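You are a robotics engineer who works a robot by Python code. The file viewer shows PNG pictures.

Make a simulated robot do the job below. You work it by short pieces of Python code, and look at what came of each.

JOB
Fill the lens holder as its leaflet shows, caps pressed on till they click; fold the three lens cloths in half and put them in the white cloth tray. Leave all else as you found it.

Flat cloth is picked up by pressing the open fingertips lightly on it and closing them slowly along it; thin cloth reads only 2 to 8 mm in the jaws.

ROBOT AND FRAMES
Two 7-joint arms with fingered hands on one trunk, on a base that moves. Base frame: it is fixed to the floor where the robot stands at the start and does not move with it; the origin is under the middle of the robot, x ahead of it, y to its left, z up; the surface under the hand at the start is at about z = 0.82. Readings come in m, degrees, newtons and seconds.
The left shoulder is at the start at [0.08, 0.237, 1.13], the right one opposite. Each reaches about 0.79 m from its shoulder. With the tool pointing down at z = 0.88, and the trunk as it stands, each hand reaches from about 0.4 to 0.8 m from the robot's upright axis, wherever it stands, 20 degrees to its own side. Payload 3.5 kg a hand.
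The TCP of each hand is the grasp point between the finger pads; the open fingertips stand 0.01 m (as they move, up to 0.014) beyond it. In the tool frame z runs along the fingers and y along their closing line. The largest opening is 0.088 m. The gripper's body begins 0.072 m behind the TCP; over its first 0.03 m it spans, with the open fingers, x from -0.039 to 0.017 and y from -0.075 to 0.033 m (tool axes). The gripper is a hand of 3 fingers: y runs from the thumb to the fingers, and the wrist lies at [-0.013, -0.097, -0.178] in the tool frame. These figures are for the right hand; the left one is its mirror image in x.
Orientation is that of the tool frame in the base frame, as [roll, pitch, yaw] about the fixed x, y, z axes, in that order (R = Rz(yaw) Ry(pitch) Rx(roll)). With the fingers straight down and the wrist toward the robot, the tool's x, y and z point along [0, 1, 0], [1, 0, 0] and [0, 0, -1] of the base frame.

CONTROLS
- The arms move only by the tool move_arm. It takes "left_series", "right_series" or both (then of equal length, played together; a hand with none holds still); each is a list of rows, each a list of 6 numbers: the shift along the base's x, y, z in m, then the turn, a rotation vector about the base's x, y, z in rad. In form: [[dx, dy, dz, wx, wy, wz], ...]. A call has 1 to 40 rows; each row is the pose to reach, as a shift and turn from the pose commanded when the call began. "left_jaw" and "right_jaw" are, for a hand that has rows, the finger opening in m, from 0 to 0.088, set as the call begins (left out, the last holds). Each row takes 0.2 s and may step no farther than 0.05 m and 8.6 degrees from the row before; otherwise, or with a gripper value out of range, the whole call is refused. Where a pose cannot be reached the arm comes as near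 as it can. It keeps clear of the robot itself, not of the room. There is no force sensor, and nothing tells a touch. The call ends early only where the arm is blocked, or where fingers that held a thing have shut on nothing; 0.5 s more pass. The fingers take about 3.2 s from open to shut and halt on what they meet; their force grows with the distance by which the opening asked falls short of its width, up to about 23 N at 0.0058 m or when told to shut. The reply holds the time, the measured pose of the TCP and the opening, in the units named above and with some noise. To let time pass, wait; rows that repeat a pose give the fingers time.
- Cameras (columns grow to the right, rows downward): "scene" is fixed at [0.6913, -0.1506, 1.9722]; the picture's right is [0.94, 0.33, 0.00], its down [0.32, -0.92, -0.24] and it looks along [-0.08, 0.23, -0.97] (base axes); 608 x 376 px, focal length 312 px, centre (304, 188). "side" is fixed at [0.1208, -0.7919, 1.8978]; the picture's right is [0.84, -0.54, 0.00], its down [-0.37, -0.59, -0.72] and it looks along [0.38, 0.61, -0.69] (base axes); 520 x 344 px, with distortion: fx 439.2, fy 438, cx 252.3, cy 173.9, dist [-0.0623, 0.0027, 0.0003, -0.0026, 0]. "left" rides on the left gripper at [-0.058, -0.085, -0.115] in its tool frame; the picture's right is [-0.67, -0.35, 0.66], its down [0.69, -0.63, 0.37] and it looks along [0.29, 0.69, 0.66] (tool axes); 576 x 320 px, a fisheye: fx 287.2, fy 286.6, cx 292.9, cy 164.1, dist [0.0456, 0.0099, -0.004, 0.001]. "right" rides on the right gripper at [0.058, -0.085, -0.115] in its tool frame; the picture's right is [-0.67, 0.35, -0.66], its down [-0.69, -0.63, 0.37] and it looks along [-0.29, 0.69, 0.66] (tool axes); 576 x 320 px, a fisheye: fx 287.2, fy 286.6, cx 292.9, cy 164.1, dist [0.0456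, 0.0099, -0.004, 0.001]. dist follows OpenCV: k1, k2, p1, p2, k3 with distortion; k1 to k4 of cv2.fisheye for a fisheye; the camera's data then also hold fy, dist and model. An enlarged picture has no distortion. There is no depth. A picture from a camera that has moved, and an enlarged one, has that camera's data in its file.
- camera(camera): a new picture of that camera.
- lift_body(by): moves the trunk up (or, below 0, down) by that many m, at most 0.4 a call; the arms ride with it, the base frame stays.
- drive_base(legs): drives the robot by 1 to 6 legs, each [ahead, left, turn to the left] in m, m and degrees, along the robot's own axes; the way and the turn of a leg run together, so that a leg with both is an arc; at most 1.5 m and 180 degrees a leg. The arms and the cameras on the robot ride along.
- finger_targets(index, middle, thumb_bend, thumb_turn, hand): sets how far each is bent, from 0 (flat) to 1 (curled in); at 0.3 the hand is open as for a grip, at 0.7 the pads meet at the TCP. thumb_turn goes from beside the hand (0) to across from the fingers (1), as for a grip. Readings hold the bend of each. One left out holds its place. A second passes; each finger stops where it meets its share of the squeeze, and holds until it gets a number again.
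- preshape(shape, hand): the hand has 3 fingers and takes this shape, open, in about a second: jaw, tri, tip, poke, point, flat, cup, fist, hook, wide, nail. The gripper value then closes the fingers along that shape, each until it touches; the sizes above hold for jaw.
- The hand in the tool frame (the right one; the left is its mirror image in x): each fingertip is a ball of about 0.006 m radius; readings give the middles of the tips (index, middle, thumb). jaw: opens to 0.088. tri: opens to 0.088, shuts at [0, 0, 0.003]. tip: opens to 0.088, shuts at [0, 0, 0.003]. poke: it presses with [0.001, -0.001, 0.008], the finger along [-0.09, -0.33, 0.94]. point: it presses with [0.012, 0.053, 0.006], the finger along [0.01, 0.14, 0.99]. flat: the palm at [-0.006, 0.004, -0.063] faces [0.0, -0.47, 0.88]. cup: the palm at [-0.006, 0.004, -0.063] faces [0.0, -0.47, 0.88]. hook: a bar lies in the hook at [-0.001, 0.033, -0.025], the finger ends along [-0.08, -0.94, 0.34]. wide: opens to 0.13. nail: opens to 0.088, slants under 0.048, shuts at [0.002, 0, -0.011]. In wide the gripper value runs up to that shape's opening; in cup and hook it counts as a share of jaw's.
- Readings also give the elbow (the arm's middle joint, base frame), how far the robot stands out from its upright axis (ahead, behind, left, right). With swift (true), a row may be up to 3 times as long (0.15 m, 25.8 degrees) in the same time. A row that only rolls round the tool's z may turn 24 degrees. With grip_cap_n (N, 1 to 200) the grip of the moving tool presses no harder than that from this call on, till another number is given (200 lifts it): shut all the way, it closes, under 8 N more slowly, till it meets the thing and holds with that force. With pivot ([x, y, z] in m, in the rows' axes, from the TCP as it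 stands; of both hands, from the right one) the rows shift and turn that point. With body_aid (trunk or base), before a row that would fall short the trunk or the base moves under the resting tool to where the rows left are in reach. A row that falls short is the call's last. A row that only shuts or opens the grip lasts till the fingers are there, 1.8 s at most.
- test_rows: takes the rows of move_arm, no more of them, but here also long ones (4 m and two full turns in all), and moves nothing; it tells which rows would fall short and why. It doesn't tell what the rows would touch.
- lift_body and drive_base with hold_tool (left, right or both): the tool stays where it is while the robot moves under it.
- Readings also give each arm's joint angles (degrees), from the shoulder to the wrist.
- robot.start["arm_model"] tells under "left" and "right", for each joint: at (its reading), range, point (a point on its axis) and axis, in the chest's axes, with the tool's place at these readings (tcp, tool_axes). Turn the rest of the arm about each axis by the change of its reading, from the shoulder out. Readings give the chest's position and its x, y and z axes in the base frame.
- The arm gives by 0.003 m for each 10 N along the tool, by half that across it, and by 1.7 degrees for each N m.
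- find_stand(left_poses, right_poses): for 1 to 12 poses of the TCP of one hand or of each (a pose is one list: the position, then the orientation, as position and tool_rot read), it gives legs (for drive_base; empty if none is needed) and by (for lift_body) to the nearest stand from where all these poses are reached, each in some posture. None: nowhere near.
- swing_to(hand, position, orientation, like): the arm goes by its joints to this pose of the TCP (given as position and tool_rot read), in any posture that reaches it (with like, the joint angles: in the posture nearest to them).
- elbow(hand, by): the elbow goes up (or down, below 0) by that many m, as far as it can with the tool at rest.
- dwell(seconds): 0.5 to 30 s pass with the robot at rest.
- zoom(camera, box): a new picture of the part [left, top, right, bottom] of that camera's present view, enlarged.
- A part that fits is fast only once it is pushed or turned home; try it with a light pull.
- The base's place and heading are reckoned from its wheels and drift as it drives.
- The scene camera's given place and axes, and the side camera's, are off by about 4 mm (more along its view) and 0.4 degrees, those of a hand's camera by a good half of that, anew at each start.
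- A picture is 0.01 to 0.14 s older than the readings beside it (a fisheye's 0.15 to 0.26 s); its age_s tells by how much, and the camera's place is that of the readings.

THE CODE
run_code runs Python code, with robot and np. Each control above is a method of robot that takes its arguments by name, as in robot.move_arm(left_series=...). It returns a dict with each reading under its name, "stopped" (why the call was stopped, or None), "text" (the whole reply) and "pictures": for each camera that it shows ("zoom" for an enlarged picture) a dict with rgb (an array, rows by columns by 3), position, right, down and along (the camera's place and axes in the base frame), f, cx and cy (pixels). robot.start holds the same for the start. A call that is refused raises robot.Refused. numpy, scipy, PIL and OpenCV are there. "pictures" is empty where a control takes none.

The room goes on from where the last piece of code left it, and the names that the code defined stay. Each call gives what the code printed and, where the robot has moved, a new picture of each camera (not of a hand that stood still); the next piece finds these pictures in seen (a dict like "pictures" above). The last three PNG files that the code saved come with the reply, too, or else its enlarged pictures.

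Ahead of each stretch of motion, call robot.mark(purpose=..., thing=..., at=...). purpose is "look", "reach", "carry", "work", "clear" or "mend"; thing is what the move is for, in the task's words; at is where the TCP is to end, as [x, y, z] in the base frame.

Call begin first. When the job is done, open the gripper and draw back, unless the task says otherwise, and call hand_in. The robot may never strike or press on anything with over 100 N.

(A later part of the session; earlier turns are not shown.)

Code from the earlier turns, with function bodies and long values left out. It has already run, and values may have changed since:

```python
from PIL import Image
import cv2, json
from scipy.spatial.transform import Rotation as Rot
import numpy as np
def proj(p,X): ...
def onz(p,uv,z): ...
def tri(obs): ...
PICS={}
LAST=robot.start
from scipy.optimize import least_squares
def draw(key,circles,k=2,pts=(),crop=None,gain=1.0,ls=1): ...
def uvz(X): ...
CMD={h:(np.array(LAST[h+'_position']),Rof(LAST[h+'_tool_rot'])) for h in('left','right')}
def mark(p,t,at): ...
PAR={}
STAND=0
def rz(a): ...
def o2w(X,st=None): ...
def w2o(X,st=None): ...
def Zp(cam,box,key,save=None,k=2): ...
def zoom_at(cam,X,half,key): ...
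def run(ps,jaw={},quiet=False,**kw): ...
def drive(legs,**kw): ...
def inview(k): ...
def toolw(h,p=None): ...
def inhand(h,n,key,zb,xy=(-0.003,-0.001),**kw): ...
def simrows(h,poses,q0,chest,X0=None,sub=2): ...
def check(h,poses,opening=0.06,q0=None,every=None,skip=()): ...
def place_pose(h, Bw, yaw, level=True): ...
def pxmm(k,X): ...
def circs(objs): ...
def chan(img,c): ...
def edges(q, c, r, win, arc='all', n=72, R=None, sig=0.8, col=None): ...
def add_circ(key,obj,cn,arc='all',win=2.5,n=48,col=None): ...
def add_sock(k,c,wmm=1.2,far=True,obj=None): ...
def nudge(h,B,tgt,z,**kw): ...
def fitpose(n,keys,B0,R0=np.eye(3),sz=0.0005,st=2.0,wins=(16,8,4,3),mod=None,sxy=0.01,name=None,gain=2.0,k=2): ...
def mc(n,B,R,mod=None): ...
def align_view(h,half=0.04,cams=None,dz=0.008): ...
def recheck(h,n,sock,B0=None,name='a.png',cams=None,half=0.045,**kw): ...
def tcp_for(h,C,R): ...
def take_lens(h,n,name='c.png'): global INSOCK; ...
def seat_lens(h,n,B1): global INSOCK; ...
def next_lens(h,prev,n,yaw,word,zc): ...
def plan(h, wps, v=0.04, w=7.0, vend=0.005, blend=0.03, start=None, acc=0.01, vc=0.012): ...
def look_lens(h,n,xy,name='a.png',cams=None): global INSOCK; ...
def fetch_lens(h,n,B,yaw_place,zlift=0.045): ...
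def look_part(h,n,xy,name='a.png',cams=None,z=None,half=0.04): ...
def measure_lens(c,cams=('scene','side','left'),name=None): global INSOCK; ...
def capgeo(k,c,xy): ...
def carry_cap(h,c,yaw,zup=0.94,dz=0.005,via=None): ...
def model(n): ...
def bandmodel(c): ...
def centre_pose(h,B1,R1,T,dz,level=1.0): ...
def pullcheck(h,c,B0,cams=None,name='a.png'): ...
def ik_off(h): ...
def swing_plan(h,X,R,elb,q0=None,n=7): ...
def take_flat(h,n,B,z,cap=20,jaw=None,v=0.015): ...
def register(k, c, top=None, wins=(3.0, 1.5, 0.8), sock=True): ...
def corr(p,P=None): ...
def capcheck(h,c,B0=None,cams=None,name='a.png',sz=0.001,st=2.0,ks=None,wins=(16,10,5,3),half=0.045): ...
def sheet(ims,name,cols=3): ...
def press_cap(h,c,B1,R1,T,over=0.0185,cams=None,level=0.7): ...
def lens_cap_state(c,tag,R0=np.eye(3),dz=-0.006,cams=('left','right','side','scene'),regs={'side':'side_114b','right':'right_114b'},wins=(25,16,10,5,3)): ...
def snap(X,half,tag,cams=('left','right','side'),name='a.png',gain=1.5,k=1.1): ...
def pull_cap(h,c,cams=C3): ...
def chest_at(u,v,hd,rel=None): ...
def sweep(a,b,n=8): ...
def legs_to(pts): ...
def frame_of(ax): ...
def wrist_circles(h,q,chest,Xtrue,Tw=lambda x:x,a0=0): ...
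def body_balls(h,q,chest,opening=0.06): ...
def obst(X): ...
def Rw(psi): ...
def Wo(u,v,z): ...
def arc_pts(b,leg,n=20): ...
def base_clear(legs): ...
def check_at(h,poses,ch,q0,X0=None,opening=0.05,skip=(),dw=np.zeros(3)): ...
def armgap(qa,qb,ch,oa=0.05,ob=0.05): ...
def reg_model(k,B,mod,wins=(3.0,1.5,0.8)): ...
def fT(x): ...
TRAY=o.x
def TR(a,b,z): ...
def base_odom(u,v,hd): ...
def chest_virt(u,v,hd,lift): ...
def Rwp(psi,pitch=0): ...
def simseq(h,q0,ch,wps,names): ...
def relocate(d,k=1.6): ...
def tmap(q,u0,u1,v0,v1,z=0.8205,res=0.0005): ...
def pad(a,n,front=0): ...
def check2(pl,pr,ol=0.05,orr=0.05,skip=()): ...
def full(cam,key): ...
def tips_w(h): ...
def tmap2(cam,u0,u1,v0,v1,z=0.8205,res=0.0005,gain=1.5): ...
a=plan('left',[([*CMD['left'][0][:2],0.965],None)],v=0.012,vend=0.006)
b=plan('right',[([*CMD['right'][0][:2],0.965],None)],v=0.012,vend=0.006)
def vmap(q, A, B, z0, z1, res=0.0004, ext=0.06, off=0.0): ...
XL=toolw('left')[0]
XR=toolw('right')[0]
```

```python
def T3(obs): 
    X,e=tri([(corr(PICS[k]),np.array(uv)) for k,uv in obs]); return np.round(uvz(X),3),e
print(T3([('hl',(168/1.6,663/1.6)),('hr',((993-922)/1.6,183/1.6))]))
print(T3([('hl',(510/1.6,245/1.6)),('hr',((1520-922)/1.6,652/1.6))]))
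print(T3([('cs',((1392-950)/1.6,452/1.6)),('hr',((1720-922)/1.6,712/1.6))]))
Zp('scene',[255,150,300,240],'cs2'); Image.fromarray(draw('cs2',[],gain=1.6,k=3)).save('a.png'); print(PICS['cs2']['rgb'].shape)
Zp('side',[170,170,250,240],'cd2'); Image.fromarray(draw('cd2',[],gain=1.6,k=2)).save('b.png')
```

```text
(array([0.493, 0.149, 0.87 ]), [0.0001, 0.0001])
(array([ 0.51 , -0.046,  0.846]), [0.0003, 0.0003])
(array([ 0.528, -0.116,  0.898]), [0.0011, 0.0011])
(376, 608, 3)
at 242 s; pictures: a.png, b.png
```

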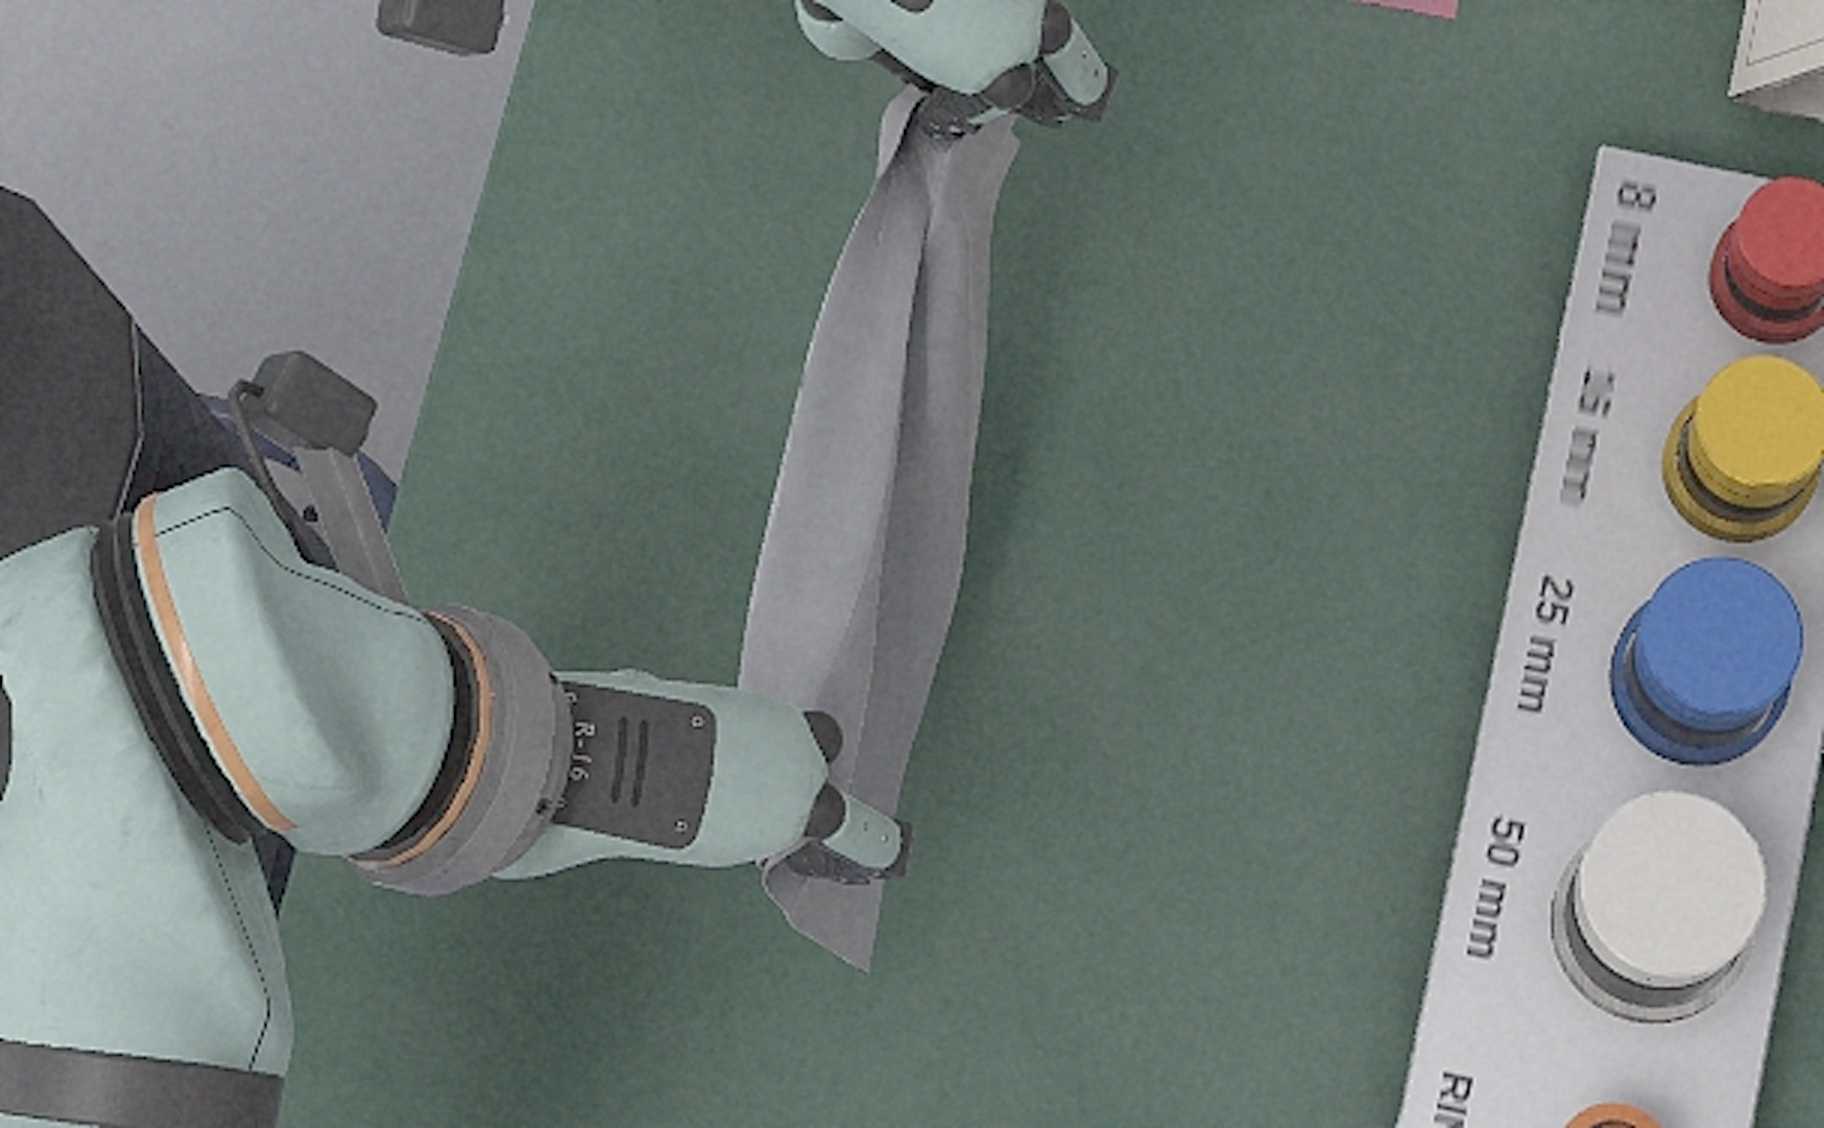

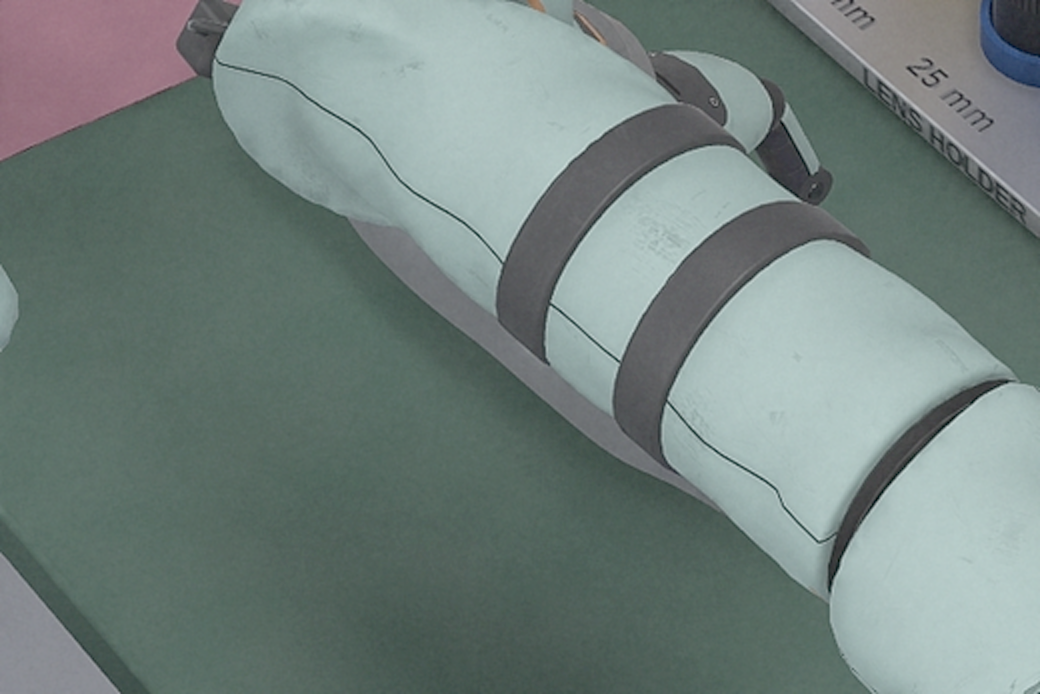

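```python
THD=np.degrees(TRAY[2])-7.05
def tray_pose(h,a,z,half,b0=0.0,pitch=0,dyaw=8):
    s=1 if h=='left' else -1
    return w2o(TR(a,b0+s*half,z)),Rwp(THD-s*dyaw,pitch)
qL=LAST['left_joint angles']; qR=LAST['right_joint angles']
for st in[(0.10,-0.275,-14.2,-0.13),(0.11,-0.275,-14.2,-0.13)]:
    ch=chest_virt(*st); print(st)
    for h,q in(('left',qL),('right',qR)):
        simseq(h,q,ch,[[tray_pose(h,-0.14,0.955,0.1)],[tray_pose(h,-0.075,0.945,0.1)],[tray_pose(h,0.047,0.845,0.1)],[tray_pose(h,0.055,0.90,0.1)]],['pre','rim','end','up'])
qret=np.array(qL); qr=np.array(qR); sweep((0.012,-0.062,0),(0.105,-0.275,-14.2),8)
legs=legs_to([(0.105,-0.275,-14.2)]); print(legs); base_clear(legs)
```

```text
(0.1, -0.275, -14.2, -0.13)
   pre      [ 108   64  -50  112  111 -115  100] L 0.376 err 0.000 step 3 elbow [0.58 0.02 1.03]
   rim      [ 105   57  -49   97  103 -111   87] L 0.432 err 0.000 step 3 elbow [ 0.59 -0.01  1.01]
   end      [100  41 -49  64  81 -89  59] L 0.529 err 0.000 step 4 elbow [ 0.6  -0.08  0.95]
   up       [106  39 -47  57  85 -93  56] L 0.543 err 0.000 step 1 elbow [ 0.6  -0.1   0.98]
   pre      [ 119   60  -63  109  110 -108  103] L 0.387 err 0.000 step 4 elbow [ 0.4  -0.73  1.06]
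   rim      [ 115   54  -61   94  103 -104   90] L 0.441 err 0.000 step 3 elbow [ 0.42 -0.72  1.04]
   end      [107  38 -61  60  85 -83  63] L 0.537 err 0.000 step 4 elbow [ 0.46 -0.66  0.98]
   up       [113  36 -59  53  89 -88  59] L 0.551 err 0.000 step 1 elbow [ 0.47 -0.64  1.01]
(0.11, -0.275, -14.2, -0.13)
   pre      [ 109   65  -51  114  112 -115  102] L 0.368 err 0.000 step 3 elbow [0.59 0.02 1.03]
   rim      [ 106   58  -49  100  103 -111   90] L 0.423 err 0.000 step 3 elbow [ 0.6  -0.01  1.01]
   end      [ 99  42 -49  68  81 -90  62] L 0.520 err 0.000 step 4 elbow [ 0.61 -0.08  0.95]
   up       [105  41 -48  61  86 -95  59] L 0.534 err 0.000 step 1 elbow [ 0.61 -0.09  0.98]
   pre      [ 119   61  -63  112  110 -108  104] L 0.378 err 0.000 step 4 elbow [ 0.4  -0.74  1.07]
   rim      [ 115   55  -61   97  103 -104   92] L 0.432 err 0.000 step 3 elbow [ 0.43 -0.72  1.04]
   end      [106  40 -61  65  85 -84  65] L 0.527 err 0.000 step 4 elbow [ 0.47 -0.67  0.98]
   up       [112  38 -59  58  90 -89  62] L 0.542 err 0.000 step 1 elbow [ 0.47 -0.65  1.01]
{('left', 'wall'): (0.363, 'finger'), ('left', 'table'): (0.116, 'upper'), ('left', 'leaflet'): (0.234, 'finger'), ('right', 'wall'): (0.416, 'finger'), ('right', 'table'): (0.177, 'upper'), ('right', 'leaflet'): (0.359, 'finger')}
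[[0.11903192817677768, -0.2001457278524951, -14.175118445939203]]
[ 0.105 -0.275  0.   ] -14.2 0.08421283314903369
at 242 s; pictures: none, as the robot has not moved
```

```python
mark('carry','grey lens cloth',w2o(TR(0.047,0.1,0.845)))
drive(legs_to([(0.10,-0.275,-14.2)]))
print(LAST['left_fingertips'],LAST['right_fingertips'])
Zp('left',[180,0,480,200],'s5l'); Zp('right',[120,0,420,200],'s5r')
def tray_pts():
    w,l,z=TRAY[3]/2,TRAY[4]/2,TRAY[5]; t=np.linspace(-0.85,0.85,9)
    return [TR(s*w,x*l,z) for s in(-1,1) for x in t]+[TR(x*w,s*l,z) for s in(-1,1) for x in t[::2]]
sheet([draw(k,[],pts=[PAR['p_'+n] for n in inview(k)]+tray_pts(),gain=1.5,k=1.6) for k in('s5l','s5r')],'a.png',2)
print([PICS[k]['rgb'].shape for k in('s5l','s5r')],inview('s5l'),inview('s5r'))
```

```text
left t 244.0 pos [ 0.6237 -0.1765  0.9655] off mm [0. 0. 0.] deg [0. 0. 0.] open 0.0021 elbow [0.501, 0.136, 1.05] q [ 106.   79.  -45.  128.  121. -112.  100.]
right t 244.0 pos [ 0.5858 -0.3724  0.9653] off mm [0. 0. 0.] deg [0. 0. 0.] open 0.0042 elbow [0.439, -0.662, 1.114] q [ 130.   56.  -69.  119.  119. -113.  124.]
chest [0.1857, -0.2785, 0.9763] [0.1019, -0.2647, -9.1]
[[-0.0052, -0.0014, 0.0023], [0.0096, 0.0103, 0.0011], [0.0057, -0.0014, 0.0009]] [[0.0058, -0.0041, 0.0007], [-0.0097, 0.017, 0.0018], [-0.0016, 0.0084, -0.0042]]
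[(576, 576, 3), (576, 576, 3)] {'H2': [296.0, 1111.0], 'U2': [1046.0, 517.0]} {'U2': [415.0, 952.0]}
at 245 s; pictures: scene, right, left, side, a.png
```

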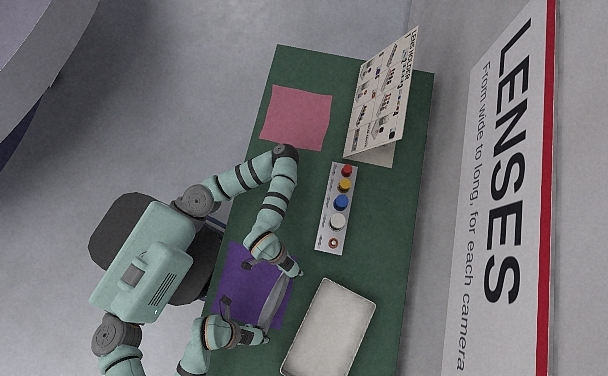

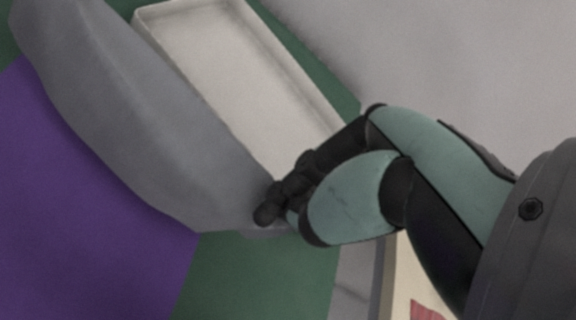

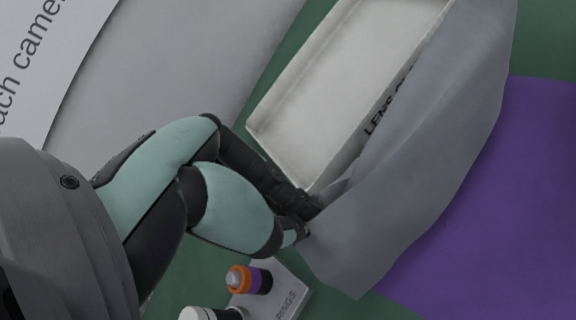

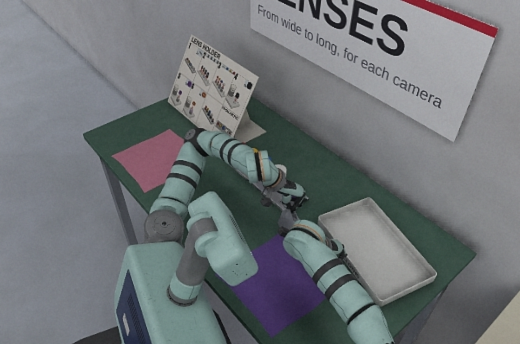

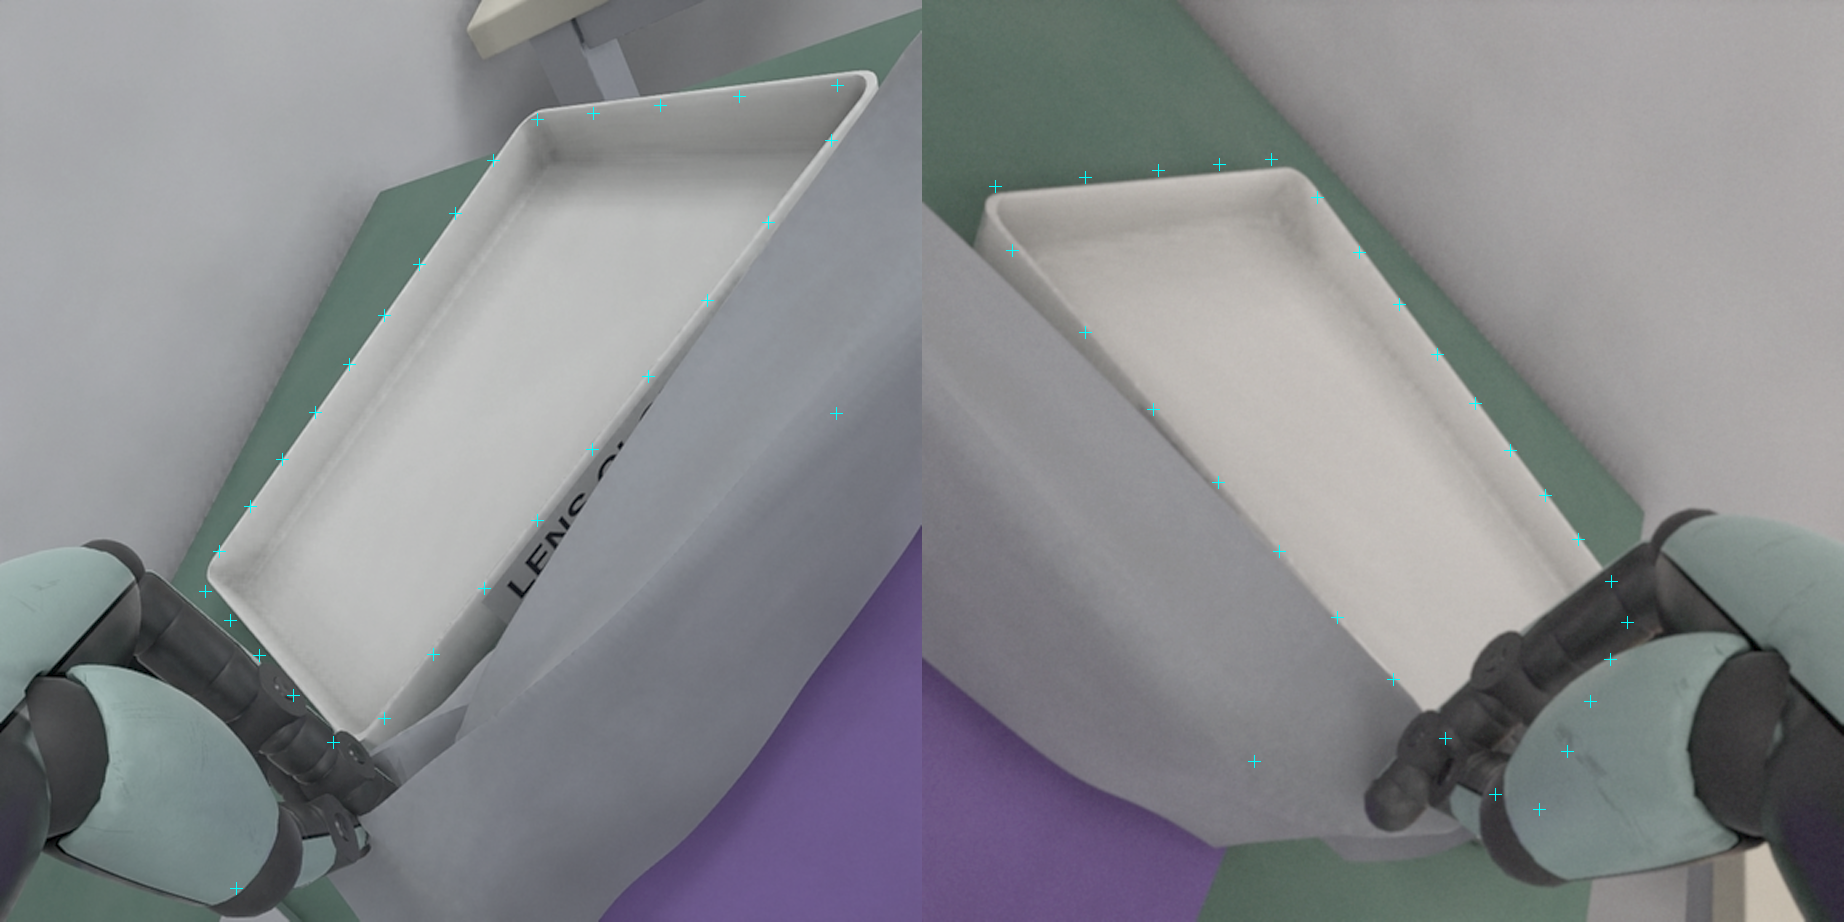

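```python
def relocate_tray(d,k=1.6):
    sk='stand_%d'%STAND; x0=PAR[sk].copy()
    def f(x):
        PAR[sk][:]=x; out=[]
        for key,(off,dd) in d.items():
            q=corr(PICS[key])
            for s,pts in dd.items():
                for uv in pts:
                    P=rz(-TRAY[2])@(np.ravel(onz(q,(np.array(uv)-[off,0])/k,TRAY[5]))-[TRAY[0],TRAY[1],TRAY[5]])
                    out.append({'n':P[0]+TRAY[3]/2,'f':P[0]-TRAY[3]/2,'l':P[1]-TRAY[4]/2,'r':P[1]+TRAY[4]/2}[s]*1000)
        return np.r_[out,(x-x0)/[0.02,0.02,0.015]]
    o=least_squares(f,x0,x_scale=0.001); PAR[sk][:]=o.x; print(o.x-x0,np.round(o.fun,1))
    print('base',np.round(uvz(o2w(np.array([*LAST['robot x, y, heading'][:2],0]))),4),LAST['robot x, y, heading'][2]+np.degrees(PAR[sk][2])-7.05)
relocate_tray({'s5l':(0,{'r':[(600,104),(800,79)],'l':[(235,612),(300,690)],'f':[(420,266),(283,461)],'n':[(708,300),(537,522)]}),'s5r':(922,{'l':[(1090,187),(1220,175)],'f':[(1400,305),(1511,450)],'n':[(1087,328),(1220,482)]})})
def trl(X): return rz(-TRAY[2])@(np.array(X)-[TRAY[0],TRAY[1],0])
for h in('left','right'): print(h,trl(toolw(h)[0]))
half=np.linalg.norm(CMD['left'][0]-CMD['right'][0])/2; print(half)
def both(wps,half,**kw):
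    # wps: (a,z[,pitch]) of the middle between the hands; both hands keep their distance
    Xm=(CMD['left'][0]+CMD['right'][0])/2; d0=(CMD['left'][0]-CMD['right'][0])/2; a0=np.arctan2(-d0[0],d0[1]); F0=rz(a0)
    a1=TRAY[2]-PAR['stand_%d'%STAND][2]
    W_=[(w2o(TR(w[0],w[3] if len(w)>3 else 0,w[1])),rz(a1)@Rot.from_rotvec([0,-np.radians(w[2] if len(w)>2 else 0),0]).as_matrix()) for w in wps]
    pm=plan('left',W_,start=(Xm,F0),**kw); out={}
    for h,s in(('left',1),('right',-1)):
        Rl=F0.T@CMD[h][1]; dl=F0.T@d0*s
        out[h]=[(X+F@dl,F@Rl) for X,F in pm]
    return out
PP=both([(-0.15,0.955),(-0.085,0.945),(0.047,0.848)],half,v=0.018,vend=0.006,blend=0.03,vc=0.02)
check2(PP['left'],PP['right'],0.01,0.01)
print([np.round(trl(o2w((a[0]+b[0])/2)),3) for a,b in zip(PP['left'],PP['right'])])
```

```text
[0.0001 0.     0.0071] [-0.  -0.7 -0.3  0.5 -0.7 -1.3  0.4 -0.8  0.5  0.  -0.3  0.7  1.4  0.6  0.   0.   0.5]
base [ 0.0995 -0.28    0.    ] -14.616965790538236
left [-0.2106  0.1386  0.9655]
right [-0.2184 -0.0608  0.9653]
0.09976630192605118
left end [ 98.  42. -48.  66.  82. -89.  59.] {}
right end [107.  36. -61.  60.  85. -84.  64.] {}
max j4 126.0 118.0 max j7 101.0 121.0 gap (0.06, 'cam', 'cam', 0)
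every row is in reach
[array([-0.202,  0.031,  0.963]), array([-0.187,  0.022,  0.961]), array([-0.172,  0.014,  0.959]), array([-0.156,  0.006,  0.956]), array([-0.14 ,  0.002,  0.953]), array([-0.122,  0.   ,  0.951]), array([-0.105,  0.   ,  0.948]), array([-0.088,  0.   ,  0.942]), array([-0.072,  0.   ,  0.935]), array([-0.058, -0.   ,  0.925]), array([-0.043,  0.   ,  0.914]), array([-0.029,  0.   ,  0.904]), array([-0.015,  0.   ,  0.894]), array([-0.001, -0.   ,  0.883]), array([ 0.013, -0.   ,  0.873]), array([ 0.024, -0.   ,  0.865]), array([ 0.034, -0.   ,  0.858]), array([ 0.041, -0.   ,  0.852]), array([0.047, 0.   , 0.848])]
at 245 s; pictures: scene, side
```

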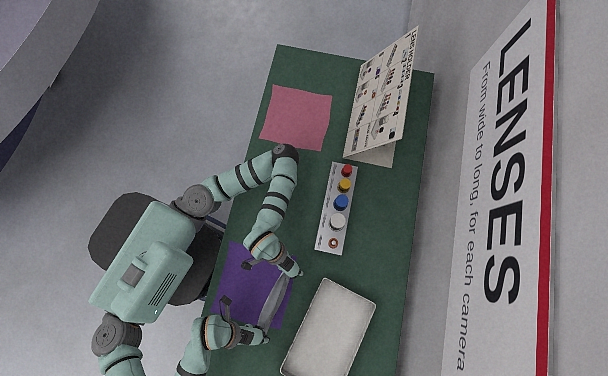

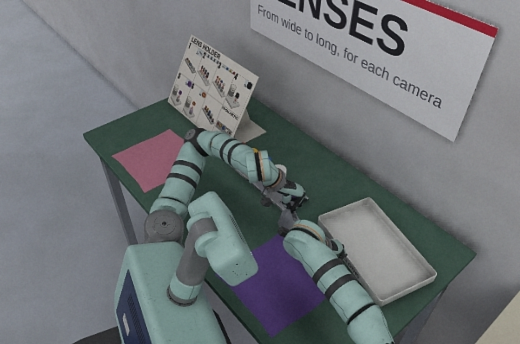

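```python
try: run({h:PP[h]+[PP[h][-1]] for h in PP})
except RuntimeError: pass
print(LAST['left_fingertips'],LAST['right_fingertips'])
def traymap(cam,z=0.826,res=0.0004,key=None,gain=1.3):
    if key is None:
        key='tray_'+cam
        if cam=='scene': Zp('scene',[270,266,390,376],key)
        elif cam=='side': Zp('side',[305,185,445,315],key)
        else: full(cam,key)
    q=corr(PICS[key]); aa=np.arange(0.14,-0.14,-res); bb=np.arange(0.19,-0.19,-res); AA,BB=np.meshgrid(aa,bb,indexing='ij')
    P=np.array([TRAY[0],TRAY[1],z])+AA.ravel()[:,None]*rz(TRAY[2])[:,0]+BB.ravel()[:,None]*rz(TRAY[2])[:,1]
    uv=proj(q,P).astype(np.float32); im=cv2.remap(q['rgb'],uv[:,0].reshape(AA.shape)-.5,uv[:,1].reshape(AA.shape)-.5,cv2.INTER_CUBIC); im=(255*(im/255.)**(1/gain)).astype(np.uint8); ov=im.copy()
    for x in np.arange(-0.1,0.11,.05): r=int((0.14-x)/res); cv2.line(ov,(0,r),(im.shape[1],r),(255,255,0),1); cv2.putText(im,'%.2f'%x,(0,r),0,0.45,(255,255,0),1)
    for y in np.arange(-0.15,0.16,.05): c=int((0.19-y)/res); cv2.line(ov,(c,0),(c,im.shape[0]),(255,255,0),1); cv2.putText(im,'%.2f'%y,(c,12),0,0.45,(255,255,0),1)
    return cv2.addWeighted(ov,.25,im,.75,0)
Image.fromarray(np.vstack([np.hstack([traymap(c) for c in cc]) for cc in(('scene','side'),('left','right'))])).save('a.png')
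```

```text
left t 249.6 pos [ 0.873  -0.2546  0.8475] off mm [ 0.5 -0.8 -0.6] deg [-0.  -0.1  0.2] open 0.0021 elbow [0.58, -0.019, 0.956] q [ 98.  42. -48.  66.  82. -90.  60.]
right t 249.6 pos [ 0.8422 -0.451   0.8482] off mm [-0.1  0.1  0.3] deg [ 0.  -0.   0.1] open 0.0042 elbow [0.496, -0.609, 0.985] q [107.  37. -62.  60.  85. -84.  64.]
chest [0.1872, -0.2792, 0.9763] [0.1019, -0.2646, -9.1]
[[-0.0052, -0.0014, 0.0023], [0.0096, 0.0103, 0.0011], [0.0057, -0.0014, 0.0009]] [[0.0058, -0.0041, 0.0007], [-0.0097, 0.017, 0.0018], [-0.0019, 0.0098, -0.0039]]
at 250 s; pictures: scene, right, left, side, a.png
```

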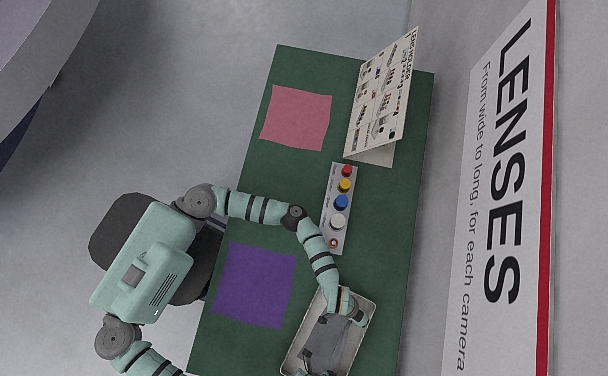

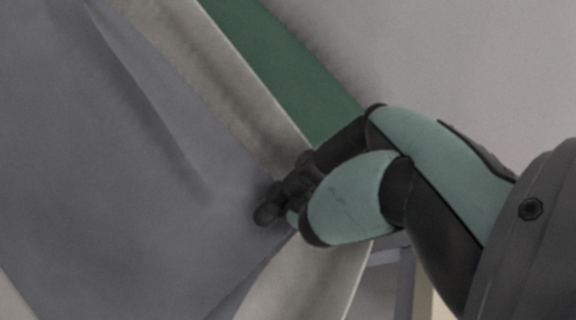

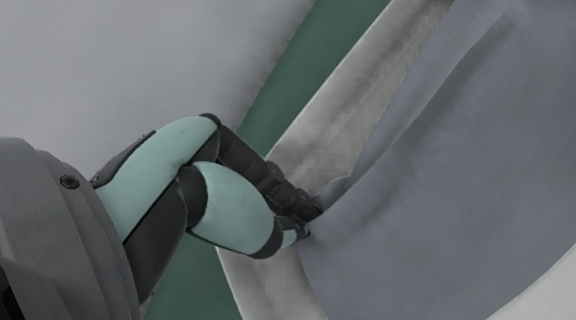

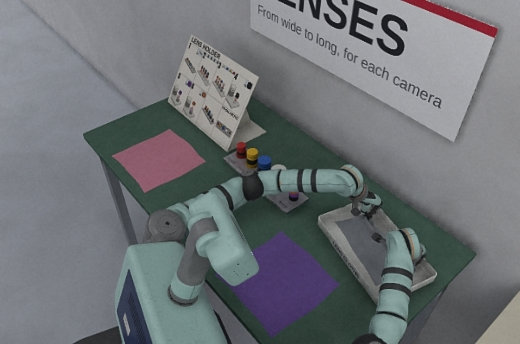

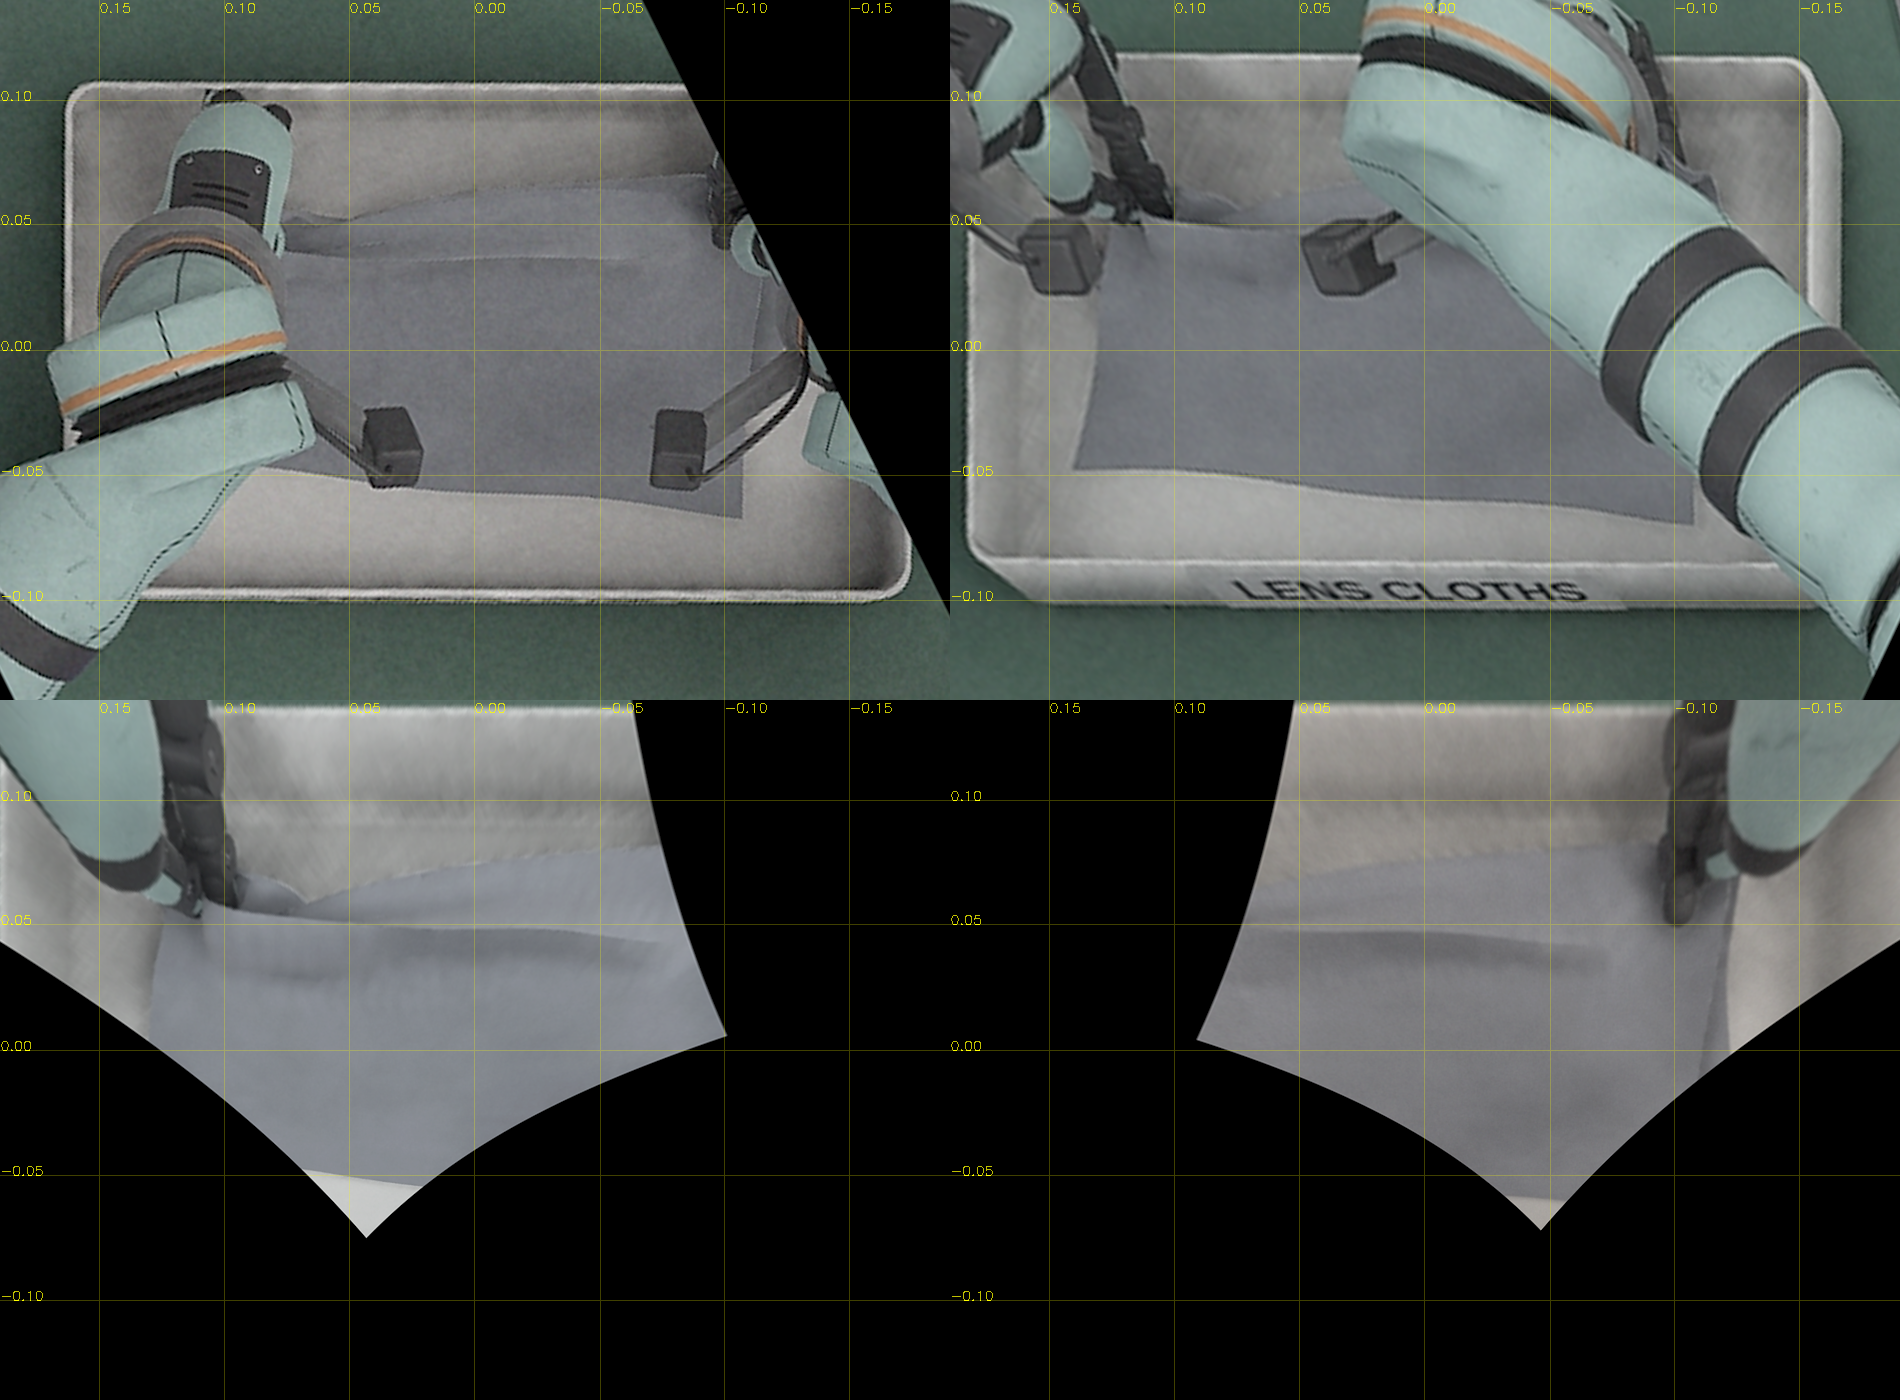

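```python
mark('clear','grey lens cloth',w2o(TR(0.047,0.1,0.93)))
run({h:[CMD[h]] for h in('left','right')},{'left':0.035,'right':0.035}); print(LAST['left_fingertips'],LAST['right_fingertips'])
PP=both([(0.052,0.89),(0.02,0.935)],half,v=0.018,vend=0.008,blend=0.02,vc=0.02)
check2(PP['left'],PP['right'],0.035,0.035)
run({h:PP[h]+[PP[h][-1]] for h in PP})
Image.fromarray(np.vstack([np.hstack([traymap(c) for c in cc]) for cc in(('scene','side'),('left','right'))])).save('a.png')
```

```text
left t 250.8 pos [ 0.873  -0.2546  0.8475] off mm [ 0.5 -0.8 -0.6] deg [-0.  -0.1  0.2] open 0.0333 elbow [0.58, -0.019, 0.956] q [ 98.  42. -48.  66.  82. -90.  60.]
right t 250.8 pos [ 0.8422 -0.4511  0.8482] off mm [-0.1 -0.   0.3] deg [-0.1  0.   0.1] open 0.0336 elbow [0.496, -0.609, 0.985] q [107.  37. -62.  60.  85. -84.  64.]
chest [0.1872, -0.2792, 0.9763] [0.1019, -0.2646, -9.1]
[[-0.0047, 0.0223, 0.0038], [0.0091, 0.0222, 0.0044], [-0.0003, -0.0245, 0.0029]] [[0.005, 0.0228, 0.0029], [-0.0094, 0.0223, 0.003], [-0.0004, -0.0238, 0.0015]]
left end [ 106.   46.  -47.   70.   92. -102.   66.] {}
right end [115.  40. -60.  65.  95. -96.  70.] {}
max j4 70.0 65.0 max j7 66.0 70.0 gap (0.059, 'cam', 'cam', 0)
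every row is in reach
left t 252.6 pos [ 0.8463 -0.2501  0.9344] off mm [ 0.5 -0.4 -0.7] deg [ 0.1 -0.1  0.2] open 0.0336 elbow [0.579, -0.012, 0.999] q [ 105.   46.  -46.   71.   91. -102.   66.]
right t 252.6 pos [ 0.8154 -0.4472  0.9352] off mm [-0.2 -0.2  0.3] deg [-0.1  0.   0.1] open 0.0339 elbow [0.49, -0.616, 1.028] q [114.  40. -59.  65.  94. -96.  70.]
chest [0.1868, -0.2792, 0.9763] [0.1019, -0.2646, -9.1]
at 253 s; pictures: scene, right, left, side, a.png
```

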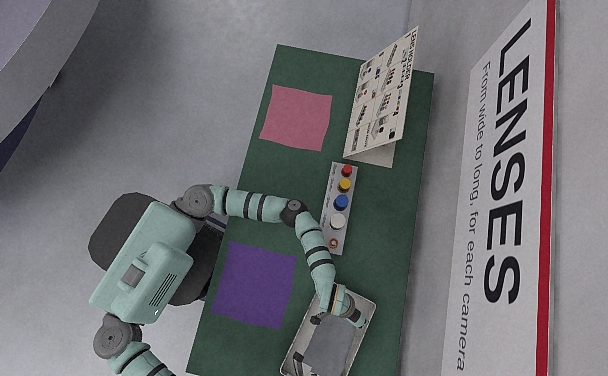

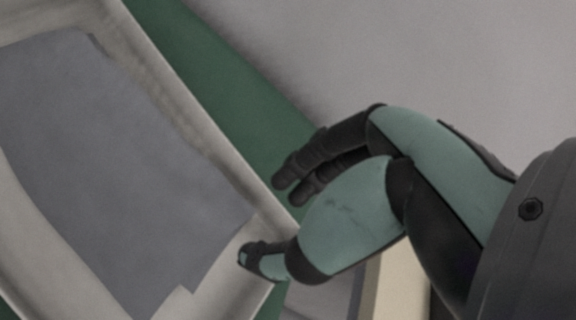

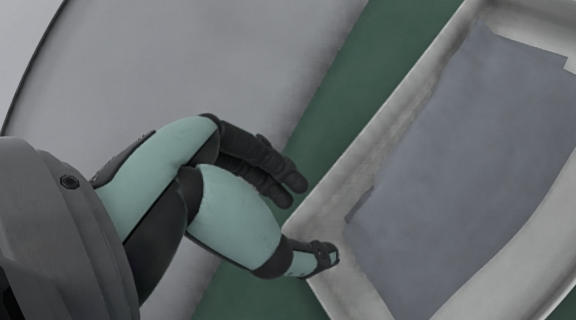

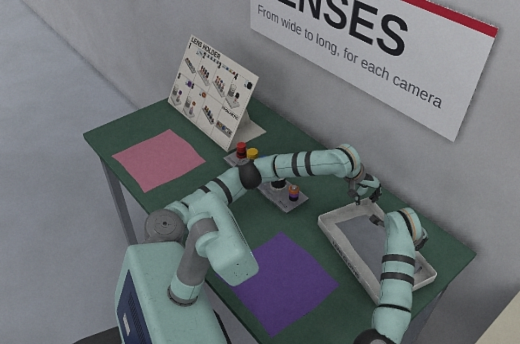

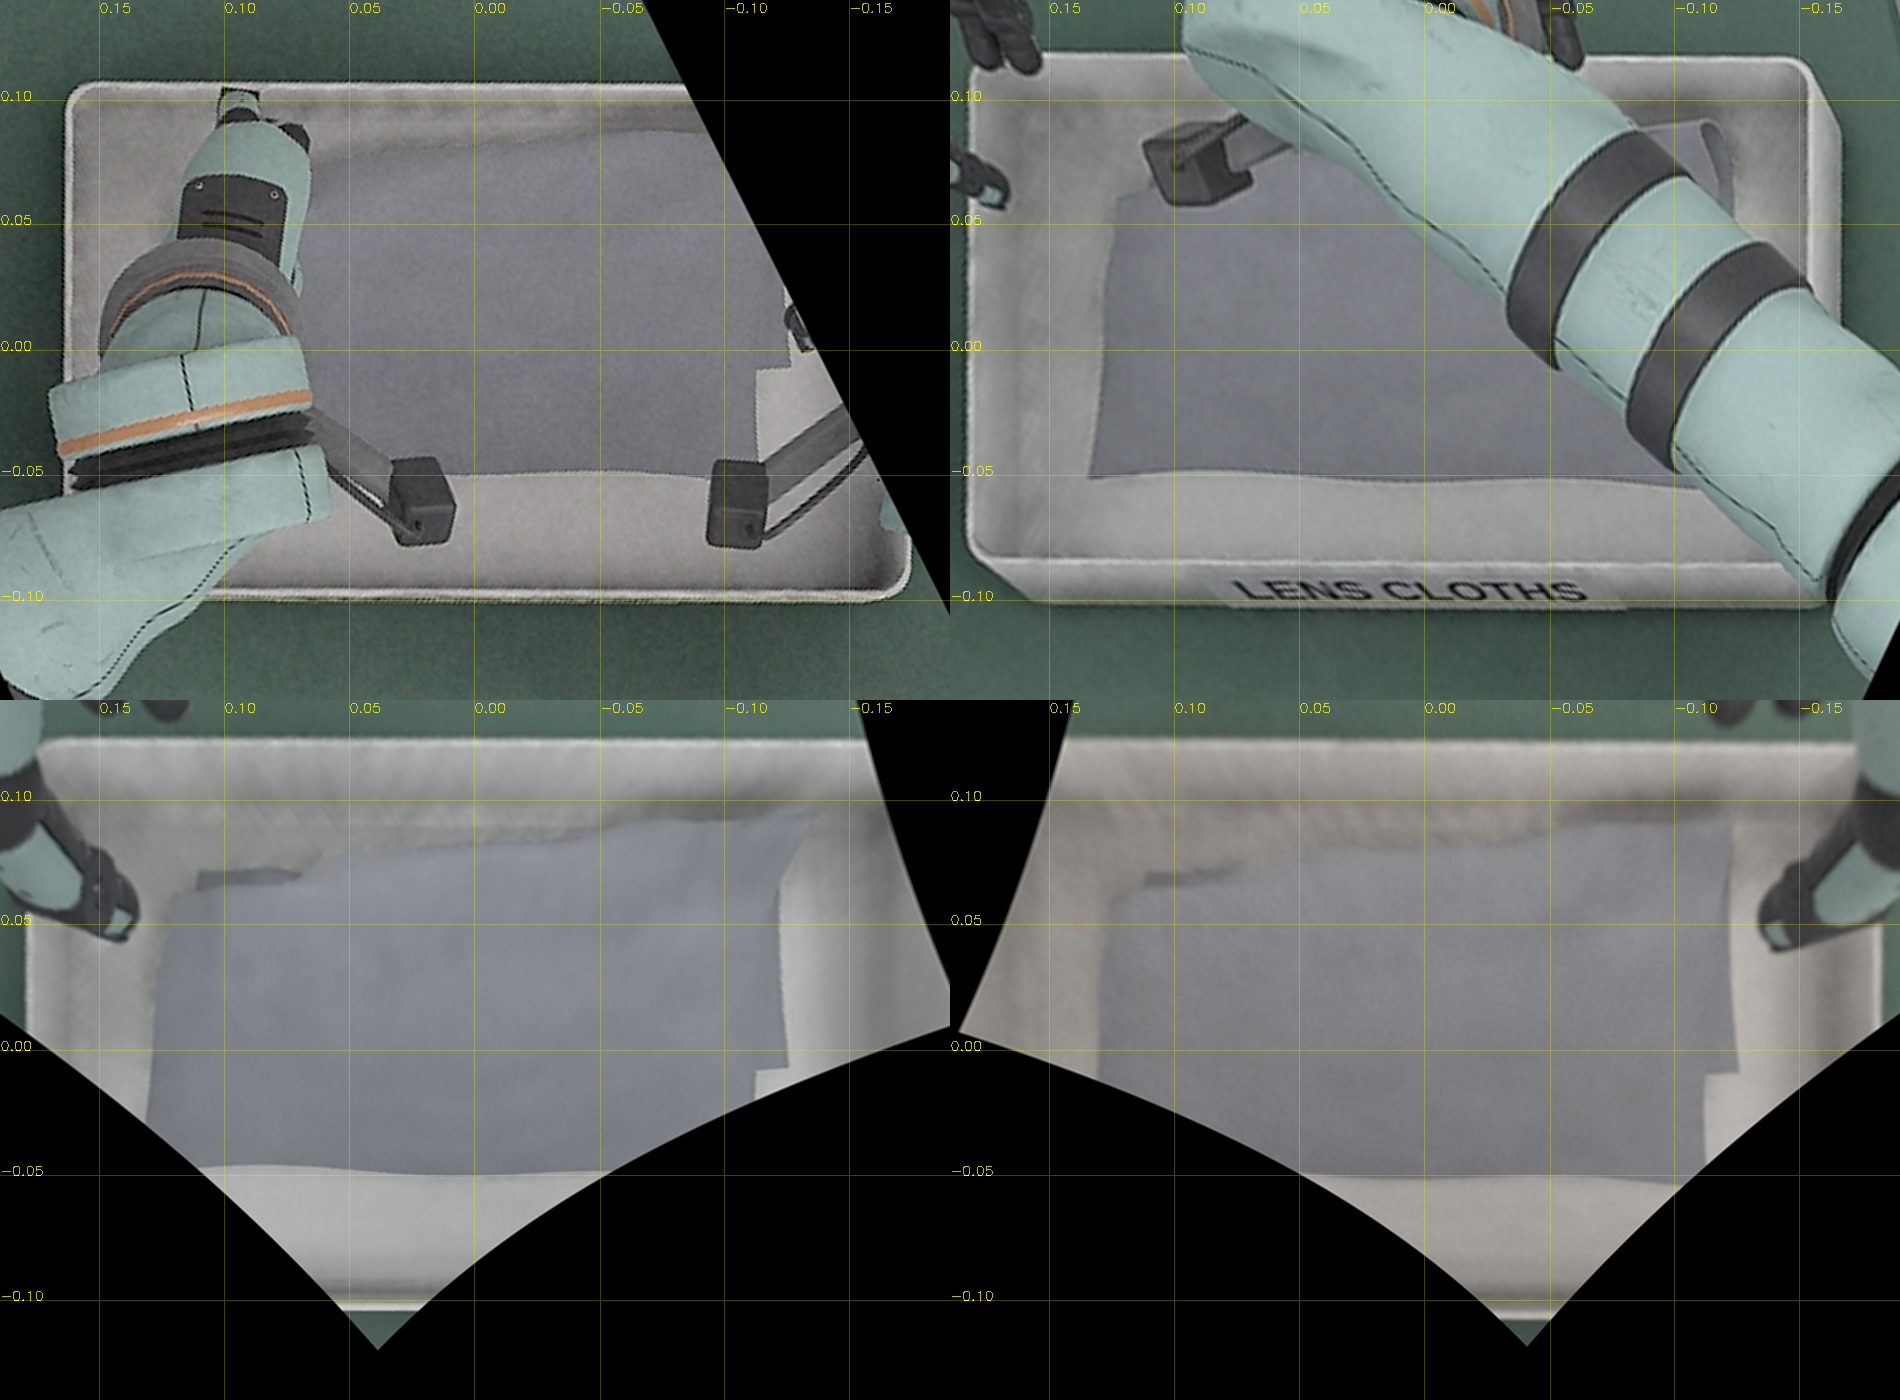

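```python
def stretch(im,lo=2,hi=98,m=None):
    f=cv2.GaussianBlur(im.astype(np.float32),(0,0),1.5); g=f.mean(2); a,b=np.percentile(g if m is None else g[m],[lo,hi]); return np.clip((f-a)/(b-a)*255,0,255).astype(np.uint8)
a=snap(TR(0.01,0.09,0.828),0.075,'eL',['left','side']); b=snap(TR(0.02,-0.10,0.828),0.075,'eR',['right','side'])
sheet([draw(k,[],gain=1.3,k=1.6) for k in a],'a.png',2); sheet([draw(k,[],gain=1.3,k=1.6) for k in b],'b.png',2)
# mean of several pictures, contrast raised, to show the lower layer's edge as a step
def meanpic(cam,X,half,key,n=6):
    acc=0
    for i in range(n): zoom_at(cam,X,half,key); acc=acc+PICS[key]['rgb'].astype(np.float32)
    PICS[key]['rgb']=acc/n; return key
ims=[]
for cam in('left','side'):
    k=meanpic(cam,TR(0.0,0.02,0.828),0.13,'mp'+cam); im=traymap(cam,key=k,gain=1.0).astype(np.float32); g=cv2.GaussianBlur(im.mean(2),(0,0),2); ref=g[300:450,200:600]
    ims.append(np.dstack([np.clip((g-np.median(ref))*12+128,0,255).astype(np.uint8)]*3))
Image.fromarray(np.hstack(ims)).save('c.png')
```

```text
at 253 s; pictures: a.png, b.png, c.png
```

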